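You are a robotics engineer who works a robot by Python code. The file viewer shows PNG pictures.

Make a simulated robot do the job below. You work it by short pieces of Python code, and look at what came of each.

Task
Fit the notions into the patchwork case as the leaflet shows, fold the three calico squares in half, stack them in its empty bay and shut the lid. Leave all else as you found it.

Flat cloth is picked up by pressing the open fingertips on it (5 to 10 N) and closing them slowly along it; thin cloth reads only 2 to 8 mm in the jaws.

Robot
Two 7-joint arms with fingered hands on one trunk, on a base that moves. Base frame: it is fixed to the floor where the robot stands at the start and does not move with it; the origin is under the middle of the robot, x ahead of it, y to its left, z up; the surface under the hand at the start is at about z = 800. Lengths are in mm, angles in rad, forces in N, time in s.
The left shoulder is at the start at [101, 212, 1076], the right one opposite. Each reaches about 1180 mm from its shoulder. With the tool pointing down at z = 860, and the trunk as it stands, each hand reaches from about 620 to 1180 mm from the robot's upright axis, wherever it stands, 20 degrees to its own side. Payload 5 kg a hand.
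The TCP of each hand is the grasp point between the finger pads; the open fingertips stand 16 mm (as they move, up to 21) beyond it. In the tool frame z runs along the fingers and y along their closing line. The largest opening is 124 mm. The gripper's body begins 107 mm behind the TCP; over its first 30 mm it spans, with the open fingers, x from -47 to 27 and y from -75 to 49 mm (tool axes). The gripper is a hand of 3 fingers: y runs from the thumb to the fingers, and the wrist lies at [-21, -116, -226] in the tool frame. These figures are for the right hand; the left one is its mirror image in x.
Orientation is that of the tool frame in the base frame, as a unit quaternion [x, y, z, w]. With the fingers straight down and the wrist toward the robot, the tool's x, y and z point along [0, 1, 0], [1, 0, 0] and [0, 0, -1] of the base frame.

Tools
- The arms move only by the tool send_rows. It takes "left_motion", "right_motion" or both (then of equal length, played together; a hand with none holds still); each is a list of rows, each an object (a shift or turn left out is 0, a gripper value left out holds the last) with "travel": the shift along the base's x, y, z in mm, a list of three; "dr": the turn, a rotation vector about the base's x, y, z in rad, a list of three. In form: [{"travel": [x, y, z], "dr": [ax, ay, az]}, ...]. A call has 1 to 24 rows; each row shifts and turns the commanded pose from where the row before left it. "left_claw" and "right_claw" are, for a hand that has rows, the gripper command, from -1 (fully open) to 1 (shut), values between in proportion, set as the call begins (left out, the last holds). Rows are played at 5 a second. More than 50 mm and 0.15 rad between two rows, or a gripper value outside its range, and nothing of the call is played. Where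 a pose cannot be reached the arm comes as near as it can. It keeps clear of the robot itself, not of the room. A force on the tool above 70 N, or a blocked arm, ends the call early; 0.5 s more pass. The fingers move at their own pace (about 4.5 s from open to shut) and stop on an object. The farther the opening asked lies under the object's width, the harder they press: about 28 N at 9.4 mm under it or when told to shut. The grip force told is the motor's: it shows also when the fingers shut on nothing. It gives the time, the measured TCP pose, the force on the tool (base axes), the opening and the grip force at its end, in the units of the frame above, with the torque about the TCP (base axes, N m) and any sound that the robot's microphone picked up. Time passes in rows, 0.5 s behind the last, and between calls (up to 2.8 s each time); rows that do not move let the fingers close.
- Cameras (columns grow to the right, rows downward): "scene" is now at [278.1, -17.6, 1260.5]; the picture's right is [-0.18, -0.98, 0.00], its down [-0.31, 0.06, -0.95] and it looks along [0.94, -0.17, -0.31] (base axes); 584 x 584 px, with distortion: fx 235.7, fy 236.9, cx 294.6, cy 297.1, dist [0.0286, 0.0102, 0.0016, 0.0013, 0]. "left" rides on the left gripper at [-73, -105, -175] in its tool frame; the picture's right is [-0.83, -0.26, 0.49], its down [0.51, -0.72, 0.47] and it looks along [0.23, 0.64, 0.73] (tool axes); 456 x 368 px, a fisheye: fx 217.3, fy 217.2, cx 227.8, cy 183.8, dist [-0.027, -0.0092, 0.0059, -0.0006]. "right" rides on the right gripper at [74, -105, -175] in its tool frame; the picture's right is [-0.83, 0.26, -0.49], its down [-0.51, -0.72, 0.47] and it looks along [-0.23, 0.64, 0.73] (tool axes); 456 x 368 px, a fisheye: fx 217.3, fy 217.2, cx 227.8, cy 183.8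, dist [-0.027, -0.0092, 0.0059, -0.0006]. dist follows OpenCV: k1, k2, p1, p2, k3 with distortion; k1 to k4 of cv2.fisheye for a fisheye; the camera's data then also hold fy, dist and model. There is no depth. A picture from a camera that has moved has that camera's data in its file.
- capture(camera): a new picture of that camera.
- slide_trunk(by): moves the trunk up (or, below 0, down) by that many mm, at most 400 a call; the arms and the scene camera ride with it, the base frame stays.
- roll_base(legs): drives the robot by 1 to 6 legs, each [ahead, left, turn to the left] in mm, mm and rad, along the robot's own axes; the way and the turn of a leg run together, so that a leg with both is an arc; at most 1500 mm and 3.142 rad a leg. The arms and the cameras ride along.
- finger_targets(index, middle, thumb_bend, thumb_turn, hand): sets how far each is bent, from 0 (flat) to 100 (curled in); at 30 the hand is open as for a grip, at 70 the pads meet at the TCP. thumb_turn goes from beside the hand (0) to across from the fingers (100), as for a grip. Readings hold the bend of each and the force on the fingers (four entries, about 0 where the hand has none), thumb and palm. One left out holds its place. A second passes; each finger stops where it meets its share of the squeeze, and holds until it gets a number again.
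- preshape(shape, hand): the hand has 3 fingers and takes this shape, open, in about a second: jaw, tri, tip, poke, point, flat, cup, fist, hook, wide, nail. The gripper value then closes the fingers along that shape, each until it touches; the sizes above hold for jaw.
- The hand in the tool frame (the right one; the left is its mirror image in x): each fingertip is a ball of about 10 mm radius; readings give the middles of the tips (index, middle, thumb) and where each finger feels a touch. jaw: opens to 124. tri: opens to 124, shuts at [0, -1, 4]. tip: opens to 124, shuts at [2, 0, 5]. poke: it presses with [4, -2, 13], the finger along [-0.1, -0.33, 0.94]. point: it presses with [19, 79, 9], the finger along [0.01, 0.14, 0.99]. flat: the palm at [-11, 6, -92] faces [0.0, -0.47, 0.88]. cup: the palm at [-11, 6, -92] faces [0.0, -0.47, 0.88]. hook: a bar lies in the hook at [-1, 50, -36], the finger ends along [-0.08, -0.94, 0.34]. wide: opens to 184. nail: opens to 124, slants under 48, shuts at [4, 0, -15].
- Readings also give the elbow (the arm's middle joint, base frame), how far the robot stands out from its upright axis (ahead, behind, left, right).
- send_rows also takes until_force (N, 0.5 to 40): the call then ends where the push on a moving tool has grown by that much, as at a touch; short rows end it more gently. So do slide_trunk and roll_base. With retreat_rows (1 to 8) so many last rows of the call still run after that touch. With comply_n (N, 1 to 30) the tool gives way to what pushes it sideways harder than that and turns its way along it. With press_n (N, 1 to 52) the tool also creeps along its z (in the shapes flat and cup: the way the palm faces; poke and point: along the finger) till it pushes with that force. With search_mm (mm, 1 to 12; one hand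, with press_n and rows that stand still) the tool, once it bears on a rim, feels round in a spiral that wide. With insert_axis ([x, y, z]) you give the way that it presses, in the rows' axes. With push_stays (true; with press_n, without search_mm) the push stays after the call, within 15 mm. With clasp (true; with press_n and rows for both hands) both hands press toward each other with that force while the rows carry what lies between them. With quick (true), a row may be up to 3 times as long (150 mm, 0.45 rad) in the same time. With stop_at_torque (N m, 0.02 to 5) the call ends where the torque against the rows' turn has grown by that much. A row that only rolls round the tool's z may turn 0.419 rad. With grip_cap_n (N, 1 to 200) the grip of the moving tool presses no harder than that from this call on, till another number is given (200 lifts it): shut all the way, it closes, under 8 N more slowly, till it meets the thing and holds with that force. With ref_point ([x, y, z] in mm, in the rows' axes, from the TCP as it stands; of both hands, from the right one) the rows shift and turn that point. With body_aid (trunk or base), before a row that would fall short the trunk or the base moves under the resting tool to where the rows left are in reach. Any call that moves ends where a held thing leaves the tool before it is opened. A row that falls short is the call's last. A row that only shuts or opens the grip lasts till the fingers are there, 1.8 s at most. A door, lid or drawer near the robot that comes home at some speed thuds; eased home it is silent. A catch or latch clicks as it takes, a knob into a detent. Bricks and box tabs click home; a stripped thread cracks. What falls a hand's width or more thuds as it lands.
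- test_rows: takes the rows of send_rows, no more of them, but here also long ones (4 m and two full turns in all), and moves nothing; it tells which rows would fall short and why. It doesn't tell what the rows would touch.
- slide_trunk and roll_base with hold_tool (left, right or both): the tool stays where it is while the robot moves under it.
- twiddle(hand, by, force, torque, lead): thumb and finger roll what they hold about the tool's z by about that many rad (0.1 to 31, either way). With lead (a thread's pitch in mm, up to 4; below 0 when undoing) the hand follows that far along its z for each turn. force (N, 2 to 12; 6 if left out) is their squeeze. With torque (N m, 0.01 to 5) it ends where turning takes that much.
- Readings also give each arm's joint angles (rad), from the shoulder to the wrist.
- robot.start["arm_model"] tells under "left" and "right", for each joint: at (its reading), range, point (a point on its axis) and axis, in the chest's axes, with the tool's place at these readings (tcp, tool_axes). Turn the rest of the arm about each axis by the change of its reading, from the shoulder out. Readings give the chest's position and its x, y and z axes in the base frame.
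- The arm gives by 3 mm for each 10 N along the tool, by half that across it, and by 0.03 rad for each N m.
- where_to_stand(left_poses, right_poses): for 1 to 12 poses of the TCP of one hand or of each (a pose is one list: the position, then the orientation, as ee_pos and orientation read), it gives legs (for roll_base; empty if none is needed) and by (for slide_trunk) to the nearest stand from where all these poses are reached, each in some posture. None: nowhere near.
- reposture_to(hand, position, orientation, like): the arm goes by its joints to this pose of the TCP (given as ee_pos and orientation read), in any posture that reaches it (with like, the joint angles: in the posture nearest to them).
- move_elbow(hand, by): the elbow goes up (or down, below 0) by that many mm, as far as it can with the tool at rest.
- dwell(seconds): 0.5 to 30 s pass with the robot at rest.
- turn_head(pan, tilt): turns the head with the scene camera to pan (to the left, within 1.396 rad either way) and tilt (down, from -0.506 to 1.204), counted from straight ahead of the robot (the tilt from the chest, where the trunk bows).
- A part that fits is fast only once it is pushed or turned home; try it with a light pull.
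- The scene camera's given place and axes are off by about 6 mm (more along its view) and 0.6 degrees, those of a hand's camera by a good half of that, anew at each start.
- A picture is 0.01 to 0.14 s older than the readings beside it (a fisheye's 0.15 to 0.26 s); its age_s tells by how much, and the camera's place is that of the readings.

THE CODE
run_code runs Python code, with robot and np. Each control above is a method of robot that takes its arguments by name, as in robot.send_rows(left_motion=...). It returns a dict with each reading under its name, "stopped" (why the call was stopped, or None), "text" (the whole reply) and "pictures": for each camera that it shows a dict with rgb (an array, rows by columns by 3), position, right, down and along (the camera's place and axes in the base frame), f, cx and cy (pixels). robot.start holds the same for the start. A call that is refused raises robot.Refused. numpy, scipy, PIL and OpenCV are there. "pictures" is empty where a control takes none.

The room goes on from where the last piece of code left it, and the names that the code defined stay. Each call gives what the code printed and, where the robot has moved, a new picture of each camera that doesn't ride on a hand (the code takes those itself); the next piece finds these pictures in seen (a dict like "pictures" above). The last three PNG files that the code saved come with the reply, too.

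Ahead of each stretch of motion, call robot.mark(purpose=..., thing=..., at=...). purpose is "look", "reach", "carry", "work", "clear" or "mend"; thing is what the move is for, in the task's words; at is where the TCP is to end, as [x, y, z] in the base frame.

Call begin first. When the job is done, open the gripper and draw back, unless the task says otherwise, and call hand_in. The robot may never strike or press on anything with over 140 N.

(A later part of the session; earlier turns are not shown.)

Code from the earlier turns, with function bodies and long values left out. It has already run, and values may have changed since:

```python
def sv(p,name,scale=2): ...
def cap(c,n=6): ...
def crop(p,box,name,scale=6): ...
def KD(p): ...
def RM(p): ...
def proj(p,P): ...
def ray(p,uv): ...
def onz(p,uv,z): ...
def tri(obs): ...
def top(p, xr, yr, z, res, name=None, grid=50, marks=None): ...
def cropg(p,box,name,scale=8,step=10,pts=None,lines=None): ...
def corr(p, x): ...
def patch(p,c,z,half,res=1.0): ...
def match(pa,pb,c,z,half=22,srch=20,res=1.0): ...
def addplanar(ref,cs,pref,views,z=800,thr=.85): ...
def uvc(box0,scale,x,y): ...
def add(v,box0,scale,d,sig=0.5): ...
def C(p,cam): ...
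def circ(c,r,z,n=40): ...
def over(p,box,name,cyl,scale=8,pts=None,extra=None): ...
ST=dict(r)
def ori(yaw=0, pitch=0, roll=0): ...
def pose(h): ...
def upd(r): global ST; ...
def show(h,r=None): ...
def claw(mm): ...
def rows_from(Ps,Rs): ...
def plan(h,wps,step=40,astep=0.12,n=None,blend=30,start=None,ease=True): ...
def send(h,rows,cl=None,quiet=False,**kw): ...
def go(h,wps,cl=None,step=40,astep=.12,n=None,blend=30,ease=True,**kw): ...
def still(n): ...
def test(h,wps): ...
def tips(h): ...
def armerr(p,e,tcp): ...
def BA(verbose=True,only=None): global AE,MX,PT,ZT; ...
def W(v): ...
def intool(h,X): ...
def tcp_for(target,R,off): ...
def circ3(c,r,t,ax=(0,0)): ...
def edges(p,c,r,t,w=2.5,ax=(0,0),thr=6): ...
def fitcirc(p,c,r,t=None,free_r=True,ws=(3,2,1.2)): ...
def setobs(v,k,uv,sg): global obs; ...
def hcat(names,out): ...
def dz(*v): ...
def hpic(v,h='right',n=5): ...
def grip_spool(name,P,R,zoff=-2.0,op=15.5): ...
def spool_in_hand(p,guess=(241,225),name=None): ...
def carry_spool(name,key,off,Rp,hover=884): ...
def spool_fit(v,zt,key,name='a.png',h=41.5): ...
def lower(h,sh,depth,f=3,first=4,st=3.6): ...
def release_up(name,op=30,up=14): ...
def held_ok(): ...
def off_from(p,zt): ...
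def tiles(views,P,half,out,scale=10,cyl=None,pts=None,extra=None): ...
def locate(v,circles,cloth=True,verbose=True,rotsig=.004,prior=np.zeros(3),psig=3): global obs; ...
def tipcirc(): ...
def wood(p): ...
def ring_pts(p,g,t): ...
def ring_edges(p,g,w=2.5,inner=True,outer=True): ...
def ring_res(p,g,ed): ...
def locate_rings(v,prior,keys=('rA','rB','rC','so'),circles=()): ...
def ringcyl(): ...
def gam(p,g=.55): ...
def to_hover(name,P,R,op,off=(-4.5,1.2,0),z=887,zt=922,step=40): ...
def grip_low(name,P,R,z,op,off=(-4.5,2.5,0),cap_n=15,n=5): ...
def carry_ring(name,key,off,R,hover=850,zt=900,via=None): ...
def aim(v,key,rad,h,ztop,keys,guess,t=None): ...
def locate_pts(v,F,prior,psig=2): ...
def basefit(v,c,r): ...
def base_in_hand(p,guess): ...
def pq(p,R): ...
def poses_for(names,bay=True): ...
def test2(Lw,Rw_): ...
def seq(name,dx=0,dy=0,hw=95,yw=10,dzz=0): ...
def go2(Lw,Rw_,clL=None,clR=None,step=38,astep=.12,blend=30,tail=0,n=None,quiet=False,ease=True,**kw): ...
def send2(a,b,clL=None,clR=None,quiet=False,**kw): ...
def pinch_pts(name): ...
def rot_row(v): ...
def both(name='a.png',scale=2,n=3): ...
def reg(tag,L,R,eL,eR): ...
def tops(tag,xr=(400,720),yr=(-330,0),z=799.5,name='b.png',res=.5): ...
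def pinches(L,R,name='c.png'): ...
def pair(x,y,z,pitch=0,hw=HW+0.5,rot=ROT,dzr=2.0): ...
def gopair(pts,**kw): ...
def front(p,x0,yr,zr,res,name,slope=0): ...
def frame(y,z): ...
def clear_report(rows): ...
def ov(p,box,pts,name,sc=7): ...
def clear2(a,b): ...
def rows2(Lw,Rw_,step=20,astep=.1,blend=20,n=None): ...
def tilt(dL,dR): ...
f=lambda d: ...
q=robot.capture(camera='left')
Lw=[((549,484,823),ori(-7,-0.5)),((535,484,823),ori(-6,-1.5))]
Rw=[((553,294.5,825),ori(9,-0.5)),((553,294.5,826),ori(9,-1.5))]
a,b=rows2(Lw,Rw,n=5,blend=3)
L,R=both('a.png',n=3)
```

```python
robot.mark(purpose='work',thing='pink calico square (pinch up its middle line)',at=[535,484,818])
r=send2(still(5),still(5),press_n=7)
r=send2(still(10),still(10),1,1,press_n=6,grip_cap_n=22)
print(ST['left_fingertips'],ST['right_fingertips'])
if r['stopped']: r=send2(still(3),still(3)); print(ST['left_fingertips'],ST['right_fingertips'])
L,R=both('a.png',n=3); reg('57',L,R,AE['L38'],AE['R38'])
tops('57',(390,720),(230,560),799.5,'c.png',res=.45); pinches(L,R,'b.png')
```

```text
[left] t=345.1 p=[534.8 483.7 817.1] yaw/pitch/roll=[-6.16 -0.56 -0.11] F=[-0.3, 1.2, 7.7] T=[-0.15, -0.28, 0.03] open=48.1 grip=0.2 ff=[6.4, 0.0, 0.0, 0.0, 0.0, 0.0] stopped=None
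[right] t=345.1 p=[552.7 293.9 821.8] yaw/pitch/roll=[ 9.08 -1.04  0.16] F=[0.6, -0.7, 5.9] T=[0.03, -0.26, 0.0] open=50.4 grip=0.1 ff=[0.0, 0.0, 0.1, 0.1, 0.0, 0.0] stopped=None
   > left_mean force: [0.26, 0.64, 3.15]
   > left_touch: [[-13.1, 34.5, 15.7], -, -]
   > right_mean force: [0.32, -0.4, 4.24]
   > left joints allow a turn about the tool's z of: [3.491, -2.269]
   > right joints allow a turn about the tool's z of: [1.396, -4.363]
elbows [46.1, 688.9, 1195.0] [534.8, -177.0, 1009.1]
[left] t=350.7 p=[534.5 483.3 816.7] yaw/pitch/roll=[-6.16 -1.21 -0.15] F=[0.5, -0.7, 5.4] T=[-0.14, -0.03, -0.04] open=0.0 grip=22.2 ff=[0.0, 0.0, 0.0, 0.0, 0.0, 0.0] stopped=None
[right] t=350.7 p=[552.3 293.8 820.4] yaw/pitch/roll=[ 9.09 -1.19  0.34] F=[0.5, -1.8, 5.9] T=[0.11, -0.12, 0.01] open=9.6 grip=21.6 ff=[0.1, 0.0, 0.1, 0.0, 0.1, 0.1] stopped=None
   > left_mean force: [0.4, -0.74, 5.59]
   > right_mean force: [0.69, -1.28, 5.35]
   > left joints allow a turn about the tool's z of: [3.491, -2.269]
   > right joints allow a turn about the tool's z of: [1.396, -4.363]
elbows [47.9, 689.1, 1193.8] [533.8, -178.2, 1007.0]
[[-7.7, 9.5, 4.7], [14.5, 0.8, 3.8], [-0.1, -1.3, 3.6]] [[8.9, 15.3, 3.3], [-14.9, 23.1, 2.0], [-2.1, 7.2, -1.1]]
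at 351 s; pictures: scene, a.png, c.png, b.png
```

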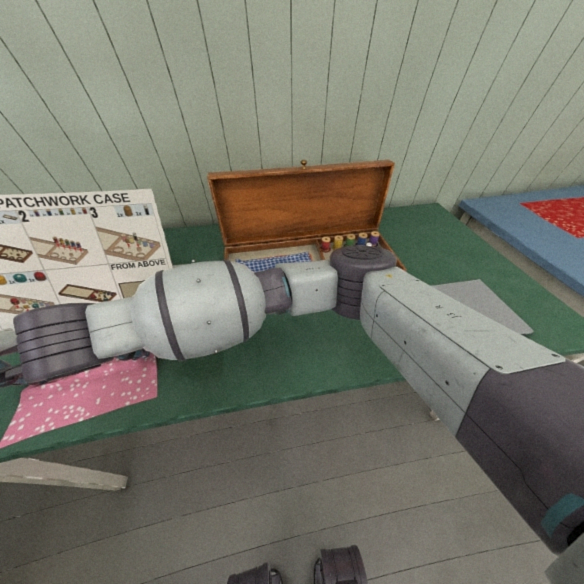

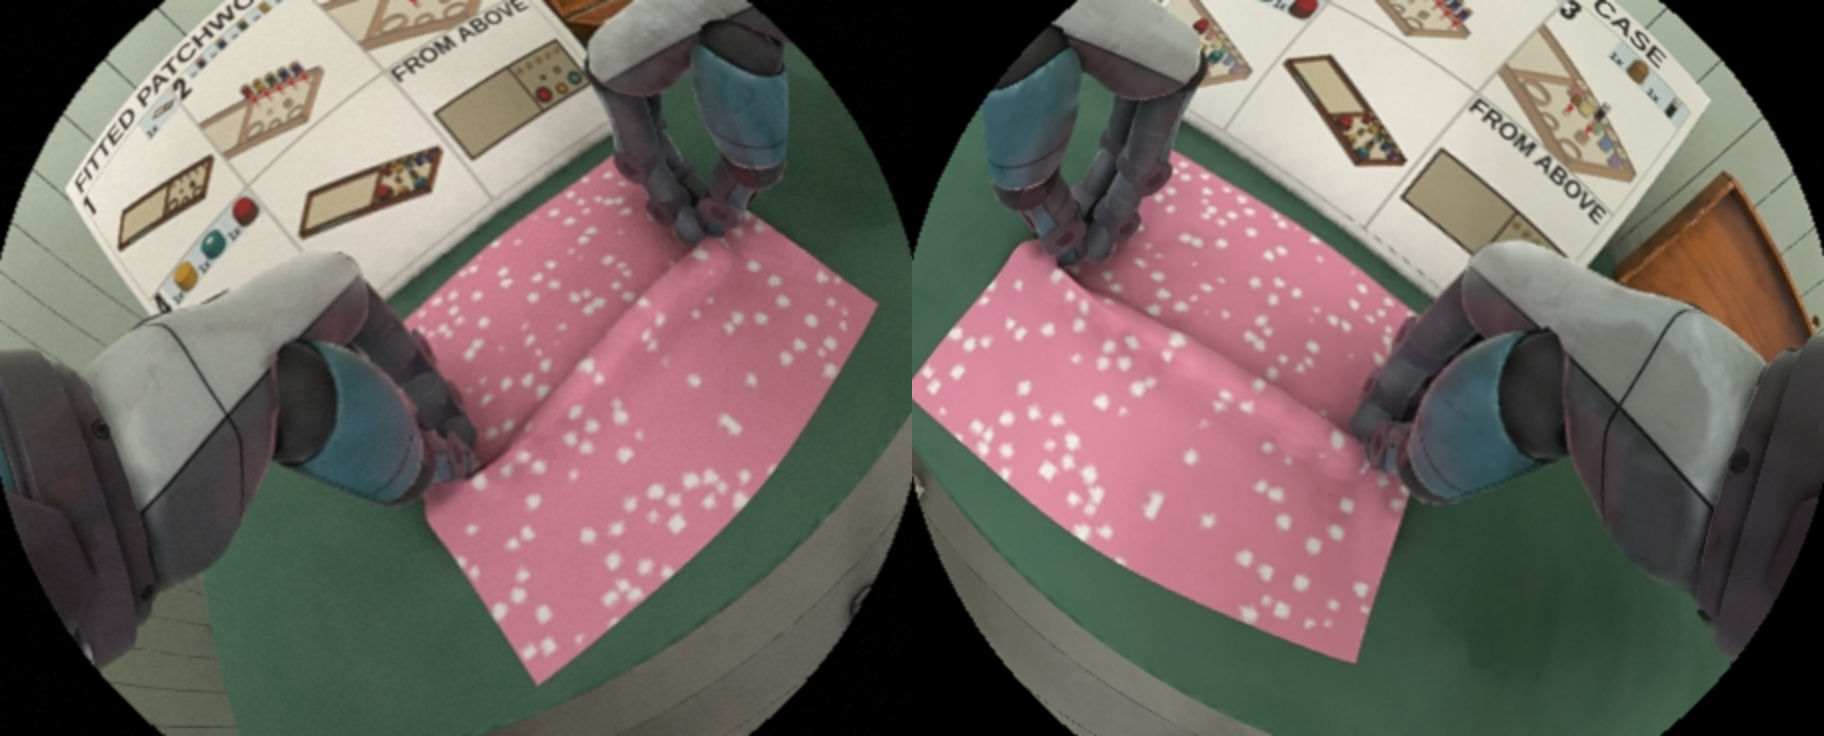

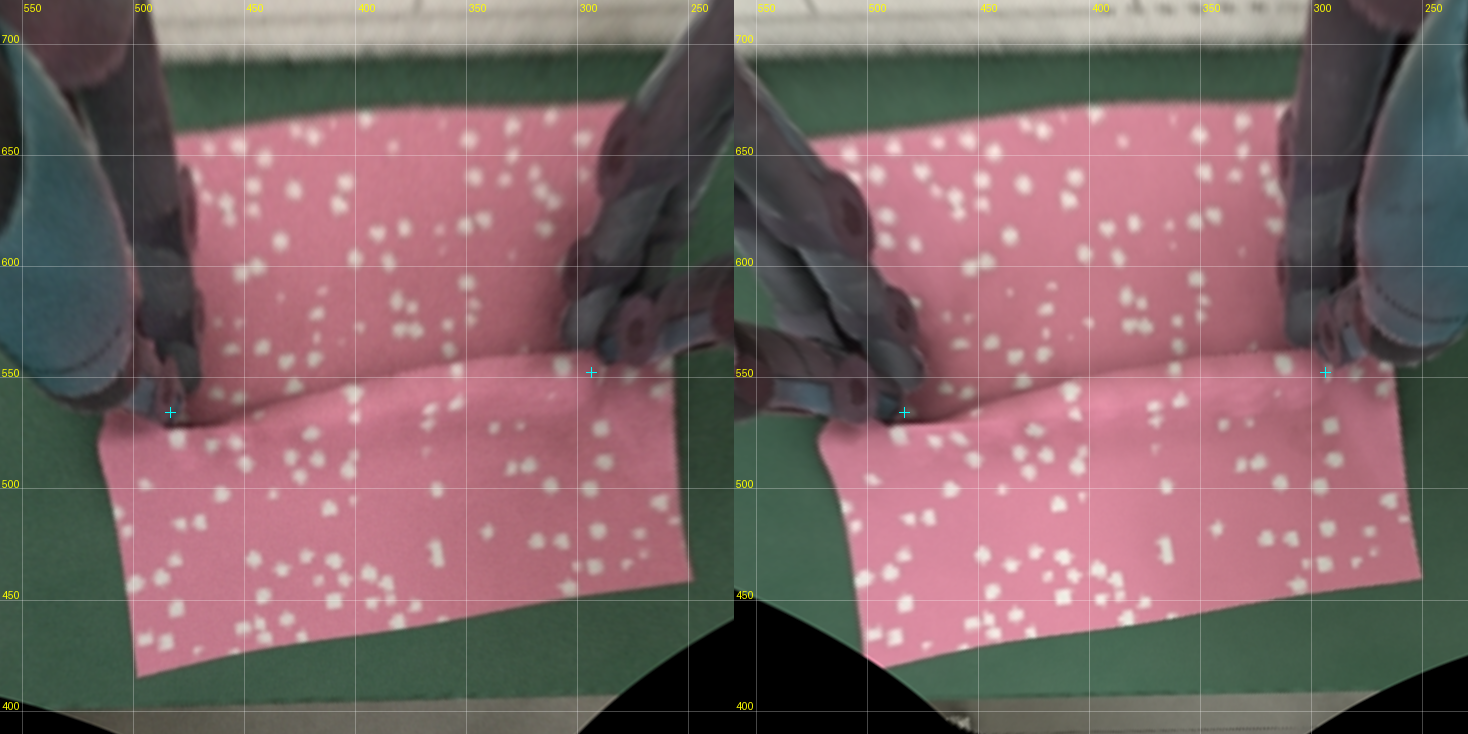

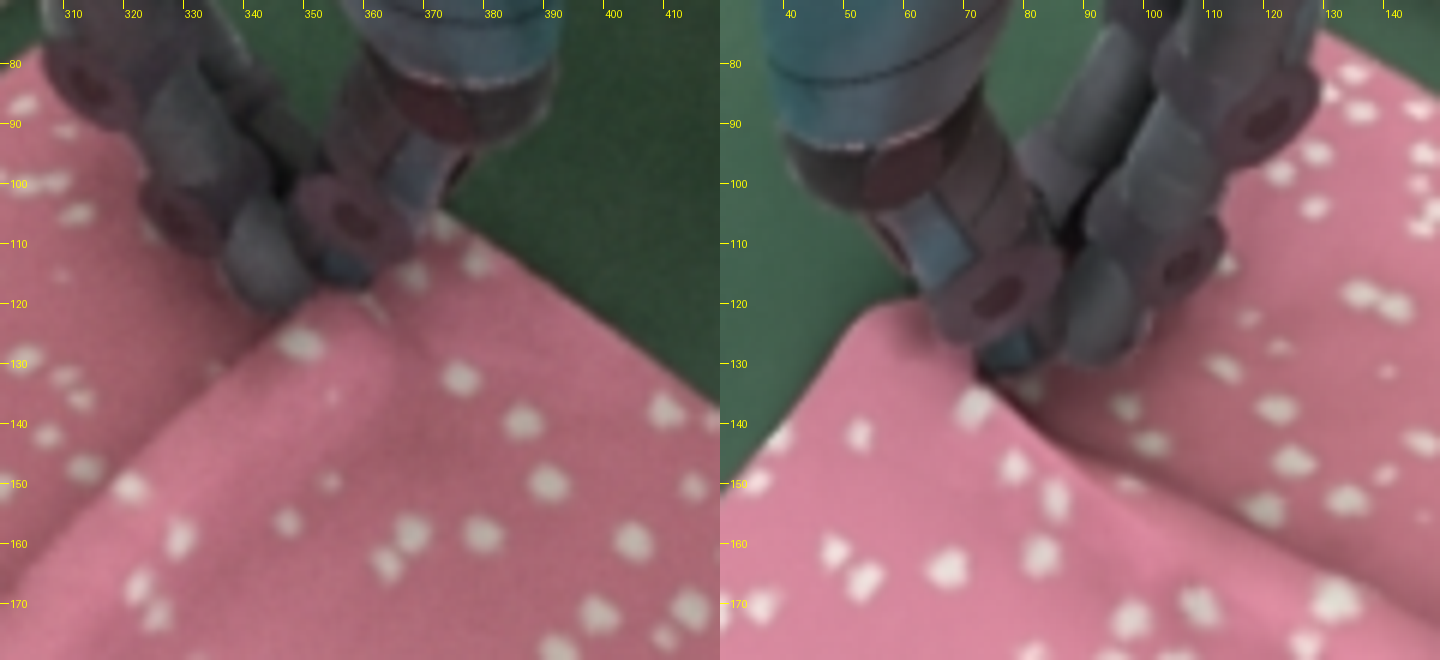

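```python
robot.mark(purpose='mend',thing='pink calico square (left pinch anew)',at=[524,484,818])
r=send2([{'travel':[0,0,8]},{'travel':[-2,0,8]}],[{'travel':[0,0,7]},{'travel':[0,0,8]}],quiet=True)
a=plan('left',[((524,484,832),ori(-5,-0.5))],40,.1,3,5)+still(7)
r=send2(a,still(10),clL=claw(86))
print(ST['left_fingertips'],ST['right_fingertips'])
L,R=both('a.png',n=3); reg('58',L,R,AE['L38'],AE['R38'])
tops('58',(390,720),(230,560),799.5,'c.png',res=.45); pinches(L,R,'b.png')
```

```text
[left] t=353.8 p=[523.9 484.2 832.3] yaw/pitch/roll=[-5.19 -0.56 -0.11] F=[0.1, 0.2, -0.1] T=[-0.06, 0.02, -0.02] open=85.5 grip=0.0 ff=[0.0, 0.0, 0.1, 0.1, 0.0, 0.0] stopped=None
[right] t=353.8 p=[552.3 294.  832.2] yaw/pitch/roll=[ 9.08 -1.45  0.12] F=[-0.2, -0.5, -0.2] T=[0.07, -0.05, 0.04] open=0.0 grip=21.9 ff=[0.1, 0.0, 0.0, 0.0, 0.0, 0.0] stopped=None
   > left_mean force: [0.1, 0.23, -0.13]
   > right_mean force: [-0.18, -0.45, -0.17]
   > left joints allow a turn about the tool's z of: [3.491, -2.269]
   > right joints allow a turn about the tool's z of: [1.396, -4.363]
elbows [31.0, 686.8, 1203.7] [536.1, -176.0, 1011.9]
[[-8.6, 51.1, 5.1], [15.8, 52.2, 4.1], [-0.8, -54.1, 3.0]] [[7.4, 4.7, 6.1], [-14.8, 3.6, 4.2], [-3.2, -4.9, 3.4]]
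at 355 s; pictures: scene, a.png, c.png, b.png
```

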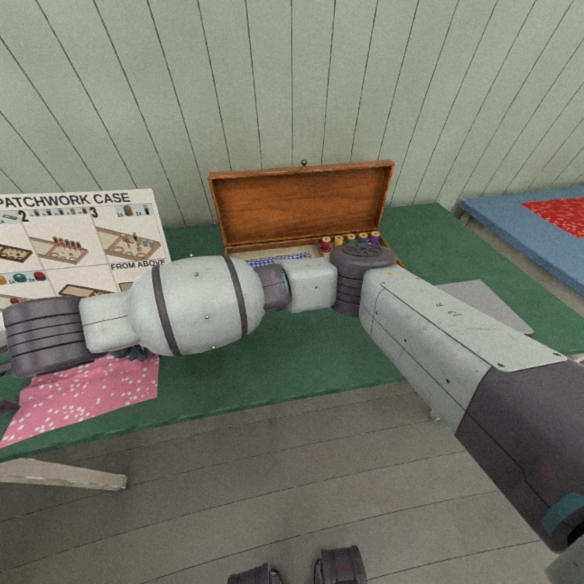

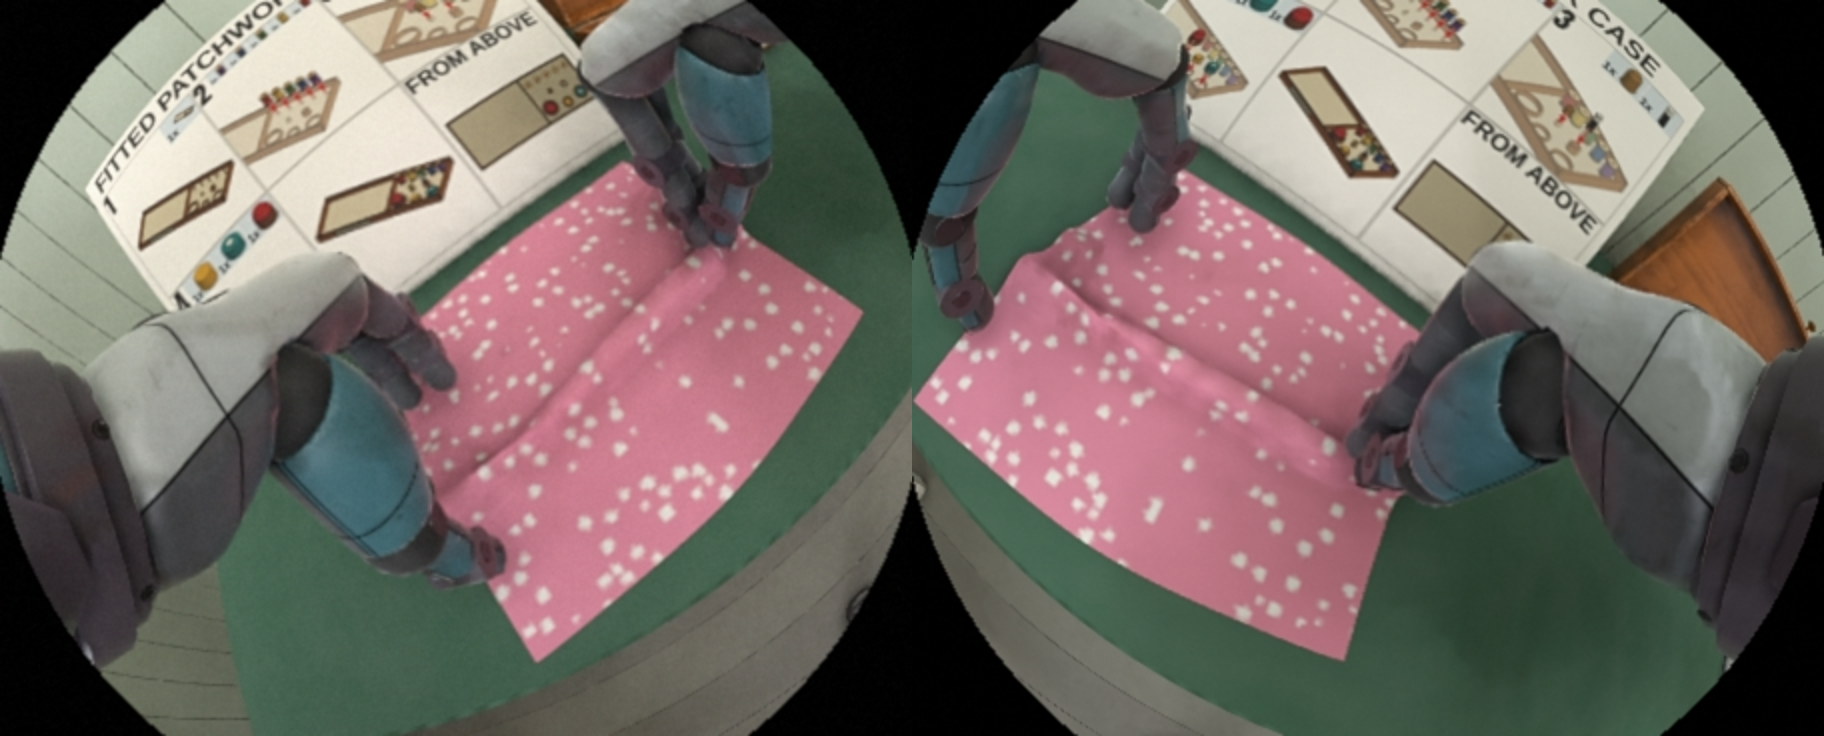

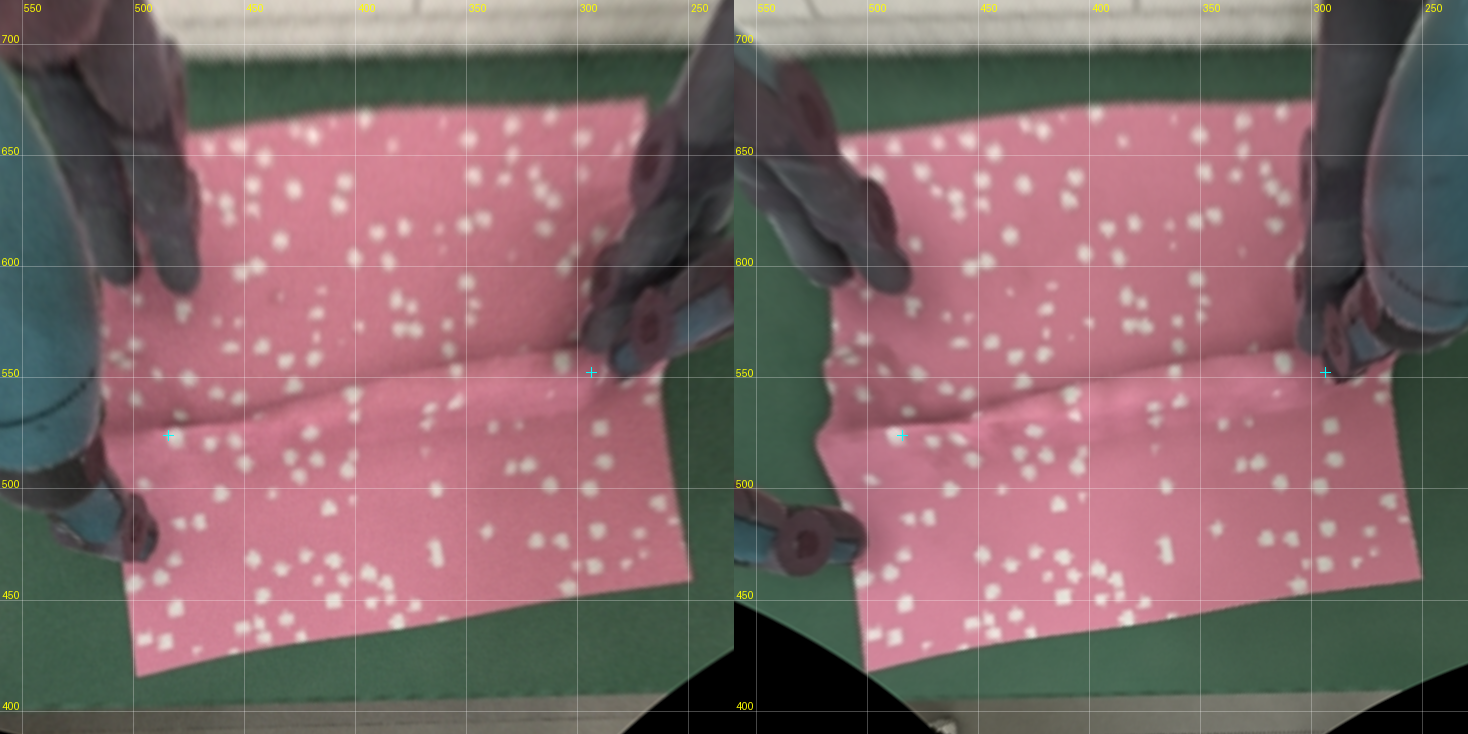

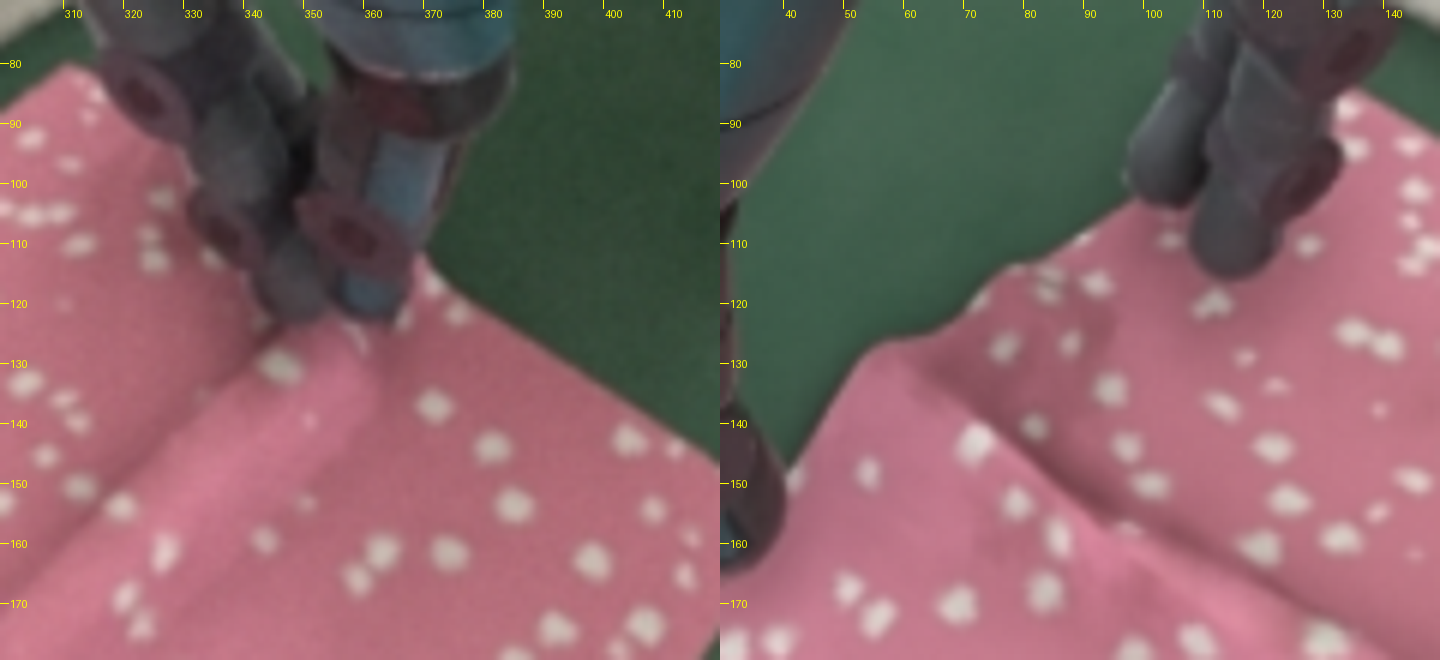

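```python
robot.mark(purpose='work',thing='pink calico square (push up a ridge along its middle)',at=[490,482,818])
Lw=[((535,486,832),ori(-2,-1.5))]; Rw=[((552,294,842),ori(11,-1.5))]
a=plan('left',Lw,40,.1,5,5); b=[{'travel':[0,0,10]}]+still(4)
b[2]={'dr':[0,0,np.radians(3)]}
r=send2(a+still(5),b+still(5),claw(100),claw(100),quiet=True)
Lw=[((535,486,822),ori(-2,-1.5))]; Rw=[((551,292,825),ori(12,-1.5))]
a,b=rows2(Lw,Rw,n=3); r=send2(a,b,quiet=True)
r=send2(still(5),still(5),press_n=6)
print(tips('left').round(1),tips('right').round(1))
n=10
r=send2([{'travel':[-4.3,-0.5,0]}]*n+still(1),[{'travel':[-2.8,-0.4,0]}]*n+still(1),press_n=6)
L,R=both('a.png',n=3); reg('59',L,R,AE['L38'],AE['R38'])
tops('59',(390,720),(230,560),799.5,'c.png',res=.45)
```

```text
[left] t=359.8 p=[535.  486.8 817.4] yaw/pitch/roll=[-1.94 -0.65  0.31] F=[-0.9, 1.3, 5.4] T=[0.05, -0.34, 0.08] open=99.3 grip=0.0 ff=[0.0, 0.0, 0.0, 0.1, 0.1, 0.0] stopped=None
[right] t=359.8 p=[550.9 291.8 822.2] yaw/pitch/roll=[12.09 -0.81  0.09] F=[-0.4, 0.1, 6.1] T=[0.07, -0.38, 0.08] open=101.4 grip=0.0 ff=[0.1, 0.0, 0.0, 0.0, 0.0, 0.0] stopped=None
   > left_mean force: [-0.01, 0.31, 2.71]
   > right_mean force: [-0.15, -0.51, 3.26]
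   > left joints allow a turn about the tool's z of: [3.665, -2.269]
   > right joints allow a turn about the tool's z of: [1.396, -4.363]
elbows [46.8, 688.9, 1194.9] [534.0, -185.0, 1005.0]
[[594.2 475.9 812.4]
 [594.2 500.1 811.8]
 [474.2 489.1 815.7]] [[606.3 312.4 816.7]
 [612.9 289.9 816.2]
 [491.  279.3 818.7]]
[left] t=362.5 p=[493.1 482.  817.1] yaw/pitch/roll=[-2.11 -0.49  0.32] F=[3.8, 0.2, 4.8] T=[0.03, -0.29, -0.05] open=99.3 grip=0.1 ff=[0.0, 0.0, 0.0, 0.0, 0.0, 0.0] stopped=None
[right] t=362.5 p=[524.5 287.9 822. ] yaw/pitch/roll=[12.18 -0.39  0.12] F=[3.9, 0.5, 6.5] T=[0.04, -0.48, 0.08] open=101.1 grip=0.0 ff=[0.1, 0.1, 0.0, 0.0, 0.0, 0.0] stopped=None
   > left joints allow a turn about the tool's z of: [3.665, -2.094]
   > right joints allow a turn about the tool's z of: [1.396, -4.363]
elbows [12.1, 683.9, 1216.0] [531.0, -181.8, 997.2]
at 363 s; pictures: scene, a.png, c.png
```

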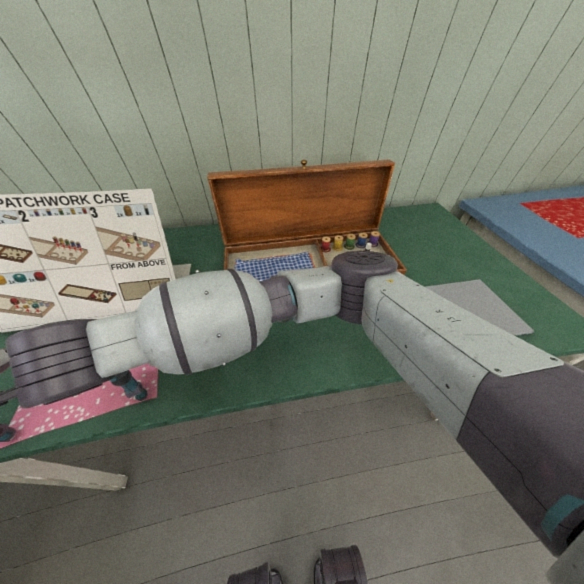

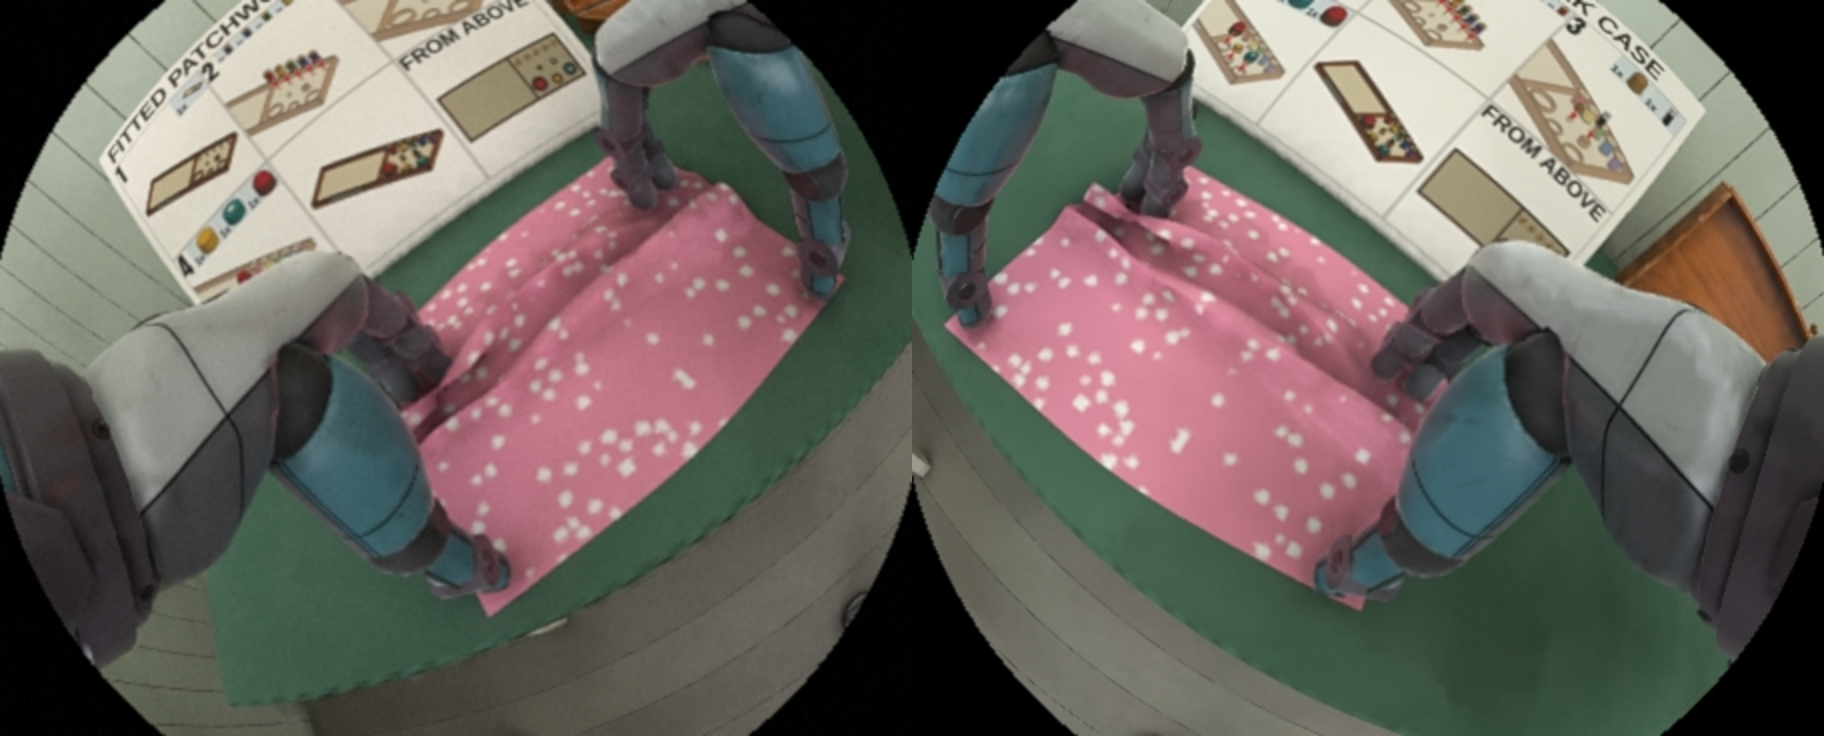

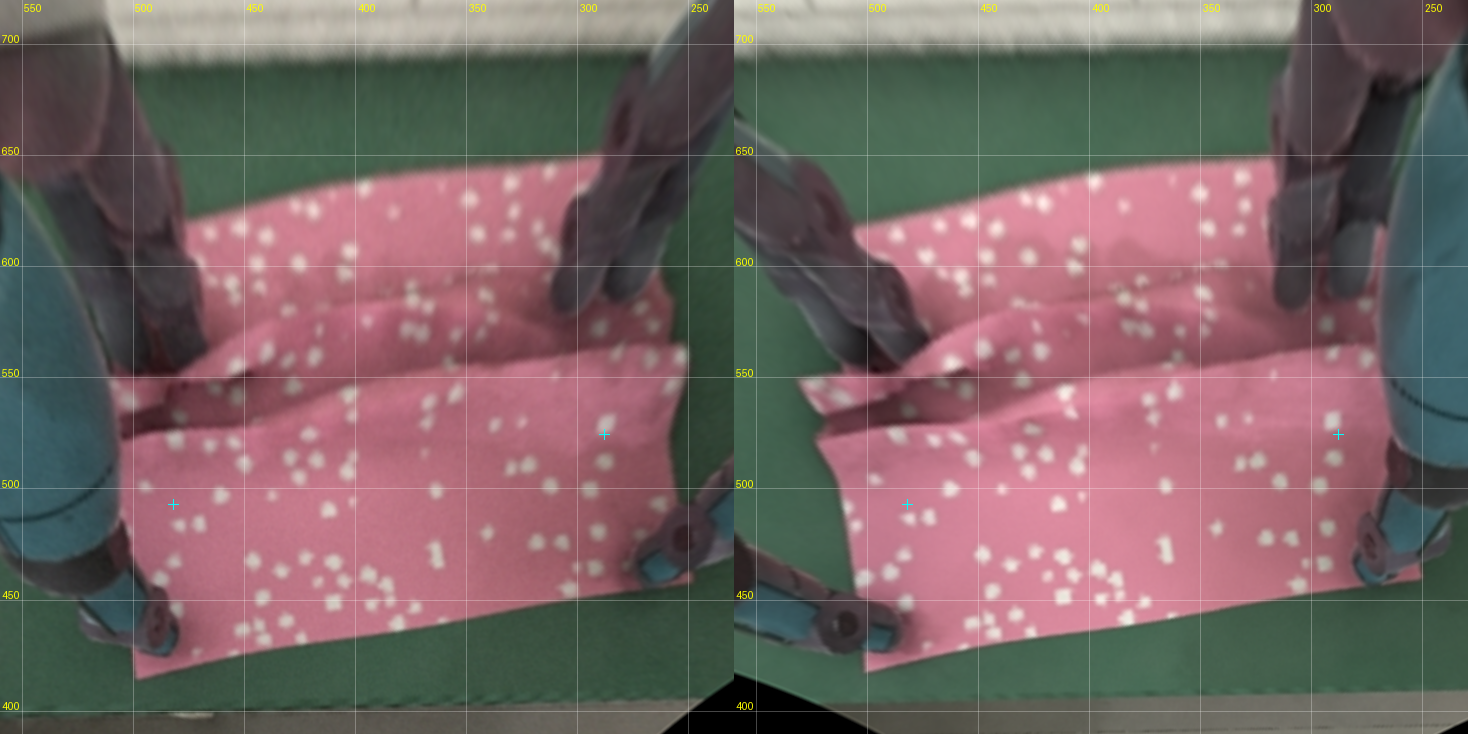

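```python
robot.mark(purpose='work',thing='pink calico square (pinch the ridge)',at=[552,292,822])
a=[{'travel':[1,0,6]}]+plan('left',[((520,480,838),ori(0,0.5))],40,.1,8,5); a[1]['travel']=list(np.array(a[1]['travel'])-[1,0,0]); a[1]['travel'][2]+=0
pL0=np.array(pose('left')[0]); tot=np.sum([w['travel'] for w in a],0); a[-1]['travel']=list(np.array(a[-1]['travel'])+(np.array([520,480,842])-pL0-tot))
pR0,RR0=pose('right'); d=np.array([552.5,292,826.5])-pR0; rv=(ori(16,0.4)*RR0.inv()).as_rotvec()
b=[{'travel':[1,0,d[2]]}]+[{'travel':[(d[0]-1)/8,d[1]/8,0],'dr':list(rv/8)}]*8
r=send2(a+still(2),b+still(2),claw(60),claw(44))
print(tips('right').round(1))
L,R=both('a.png',n=3); reg('60',L,R,AE['L38'],AE['R38'])
tops('60',(390,720),(230,560),799.5,'c.png',res=.45); pinches(L,R,'b.png')
```

```text
[left] t=365.2 p=[518.4 479.7 838.8] yaw/pitch/roll=[ 0.   -0.49  0.  ] F=[0.1, 0.2, -0.1] T=[-0.05, 0.0, -0.02] open=59.8 grip=0.0 ff=[0.0, 0.1, 0.0, 0.0, 0.0, 0.0] stopped=None
[right] t=365.2 p=[551.4 291.2 823.7] yaw/pitch/roll=[16.1  -0.89  0.04] F=[-0.2, -0.3, 0.1] T=[0.03, -0.04, 0.02] open=42.9 grip=0.1 ff=[0.0, 0.0, 0.0, 0.0, 0.0, 0.1] stopped=None
   > left_mean force: [0.13, 0.13, -0.06]
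   > right_mean force: [-0.21, -0.28, 0.03]
   > left joints allow a turn about the tool's z of: [3.665, -2.094]
   > right joints allow a turn about the tool's z of: [1.571, -4.363]
elbows [28.1, 687.0, 1208.0] [532.9, -192.9, 1003.1]
[[578.9 306.7 817.5]
 [586.7 285.2 818.7]
 [520.5 282.2 821.3]]
at 365 s; pictures: scene, a.png, c.png, b.png
```

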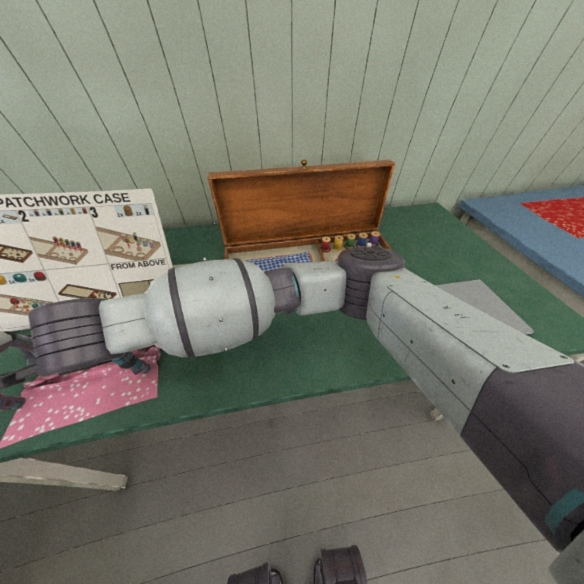

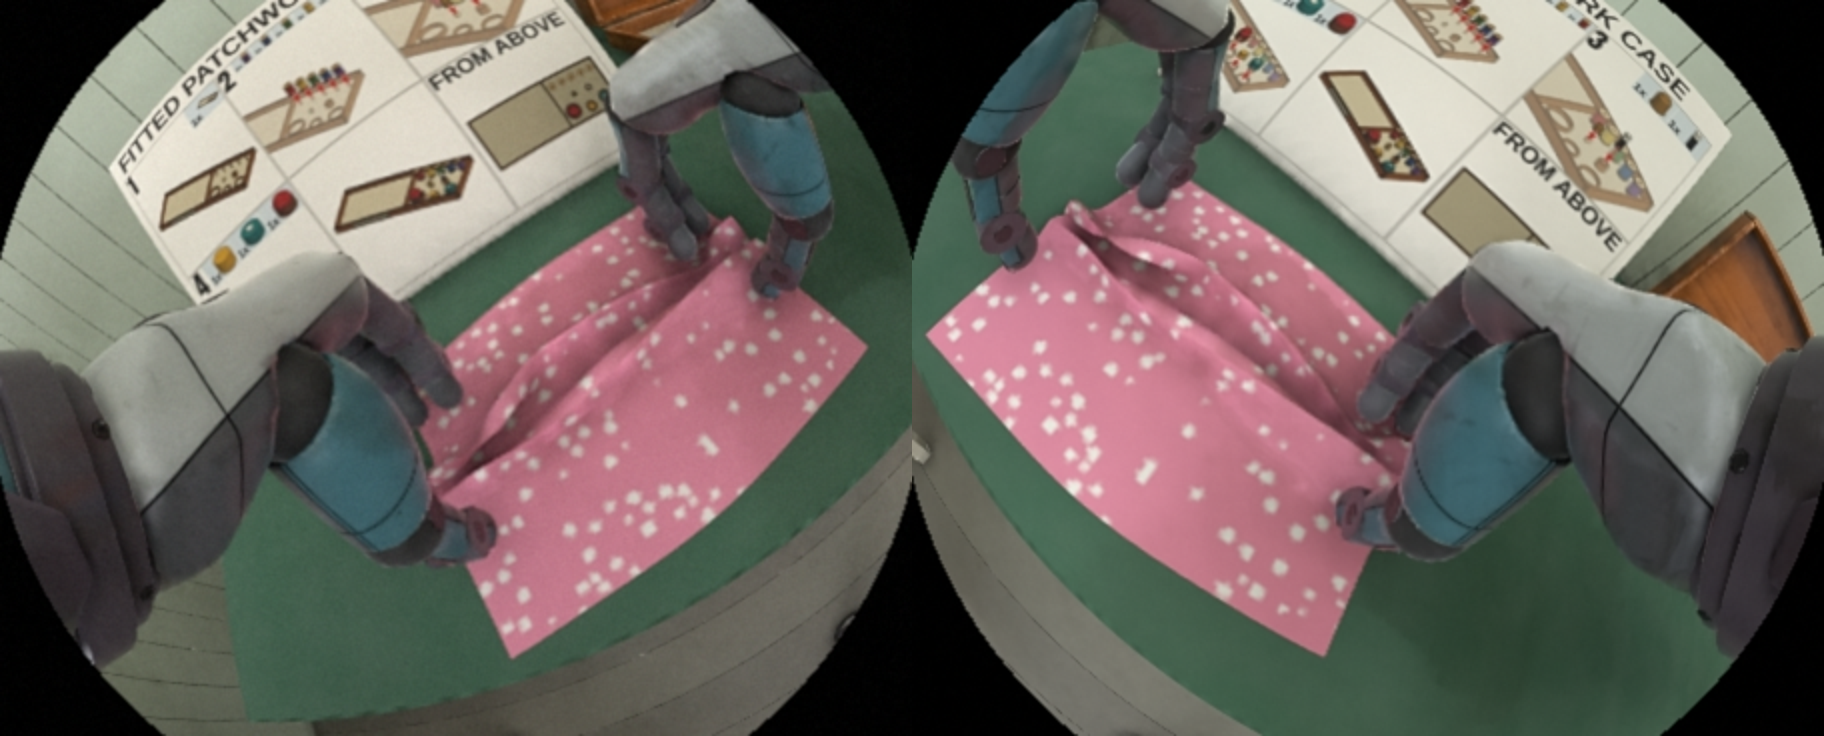

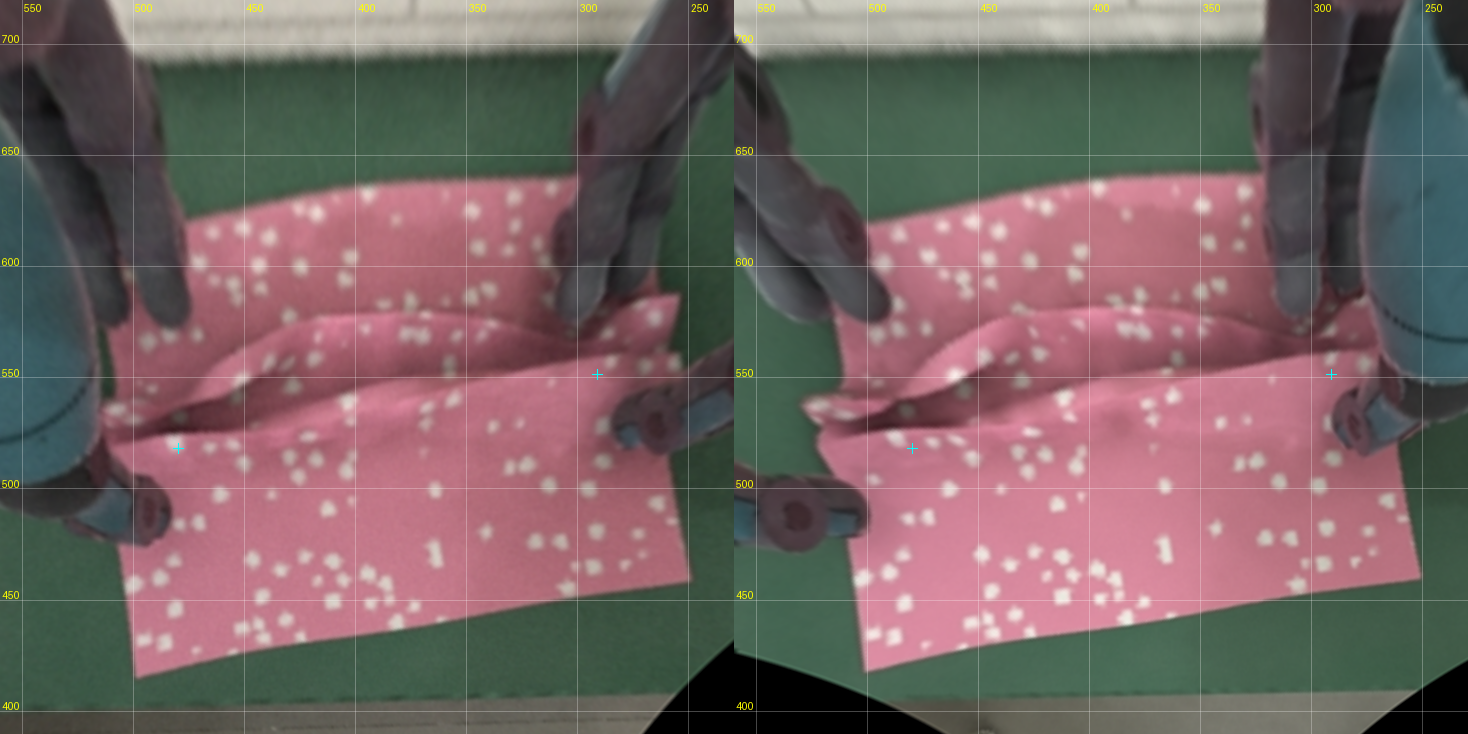

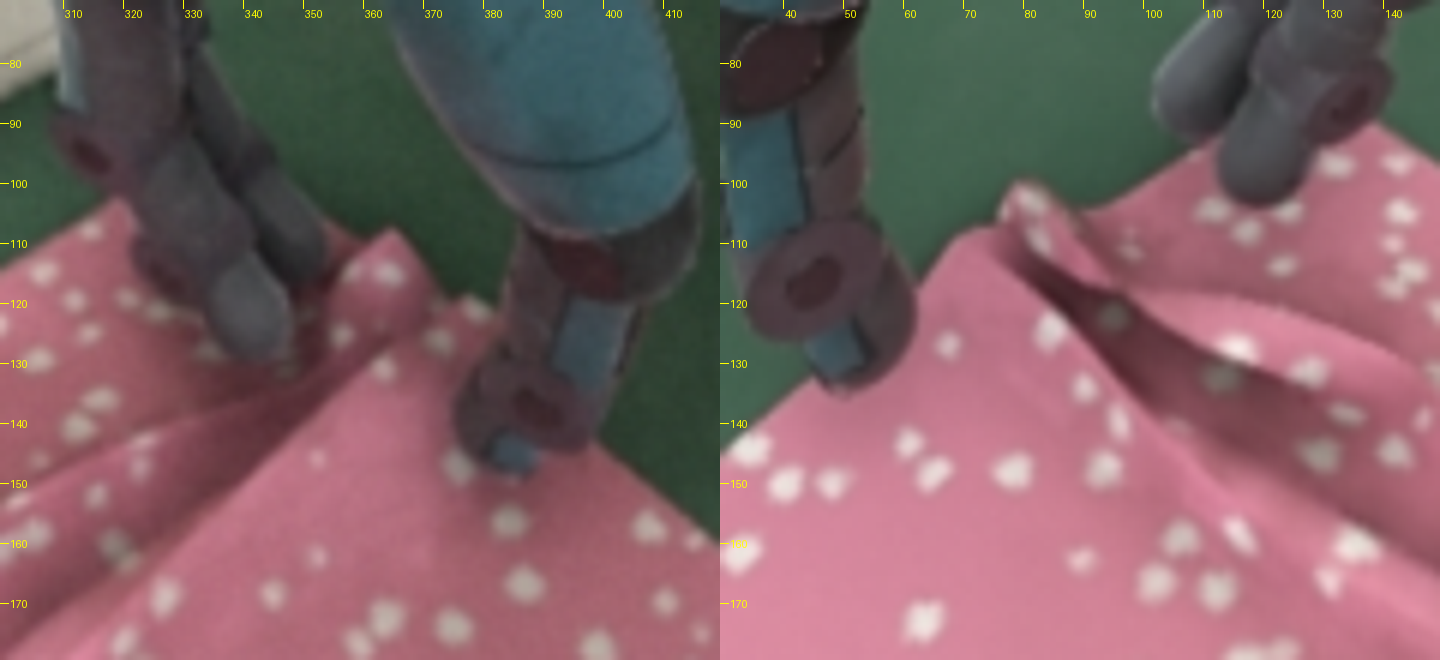

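```python
robot.mark(purpose='mend',thing='pink calico square (smooth it flat)',at=[573,484,818])
Lw=[((516,483,830),ori(-5,-1.5))]; Rw=[((540,293,827),ori(9,-1.5))]
a,b=rows2(Lw,Rw,n=6); r=send2(a+still(4),b+still(4),claw(110),claw(100),quiet=True)
a,b=rows2([((516,483,820.5),ori(-5,-1.5))],[((540,293,824.5),ori(9,-1.5))],n=2); r=send2(a,b,quiet=True)
r=send2(still(4),still(4),press_n=6,quiet=True)
n=9
r=send2([{'travel':[4.2,0,0]}]*n,[{'travel':[3.8,0,0]}]*n,press_n=6)
L,R=both('a.png',n=2); reg('61',L,R,AE['L38'],AE['R38'])
tops('61',(390,720),(230,560),799.5,'c.png',res=.45)
```

```text
[left] t=371.4 p=[552.4 483.6 817.5] yaw/pitch/roll=[-5.03 -1.06  0.2 ] F=[-2.2, 0.2, 4.6] T=[-0.05, -0.28, -0.03] open=111.5 grip=0.1 ff=[0.1, 0.1, 0.0, 0.1, 0.0, 0.1] stopped=None
[right] t=371.4 p=[571.8 293.8 821.7] yaw/pitch/roll=[ 8.76 -0.81  0.06] F=[-3.3, -0.5, 4.9] T=[0.01, -0.3, 0.01] open=100.4 grip=0.2 ff=[0.1, 4.7, 0.0, 0.0, 0.1, 0.0] stopped=None
   > right_touch: [-, [-14.0, 60.7, 16.3], -]
   > left joints allow a turn about the tool's z of: [3.491, -2.269]
   > right joints allow a turn about the tool's z of: [1.396, -4.363]
elbows [64.9, 690.8, 1190.8] [531.1, -179.1, 999.2]
at 371 s; pictures: scene, a.png, c.png
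```

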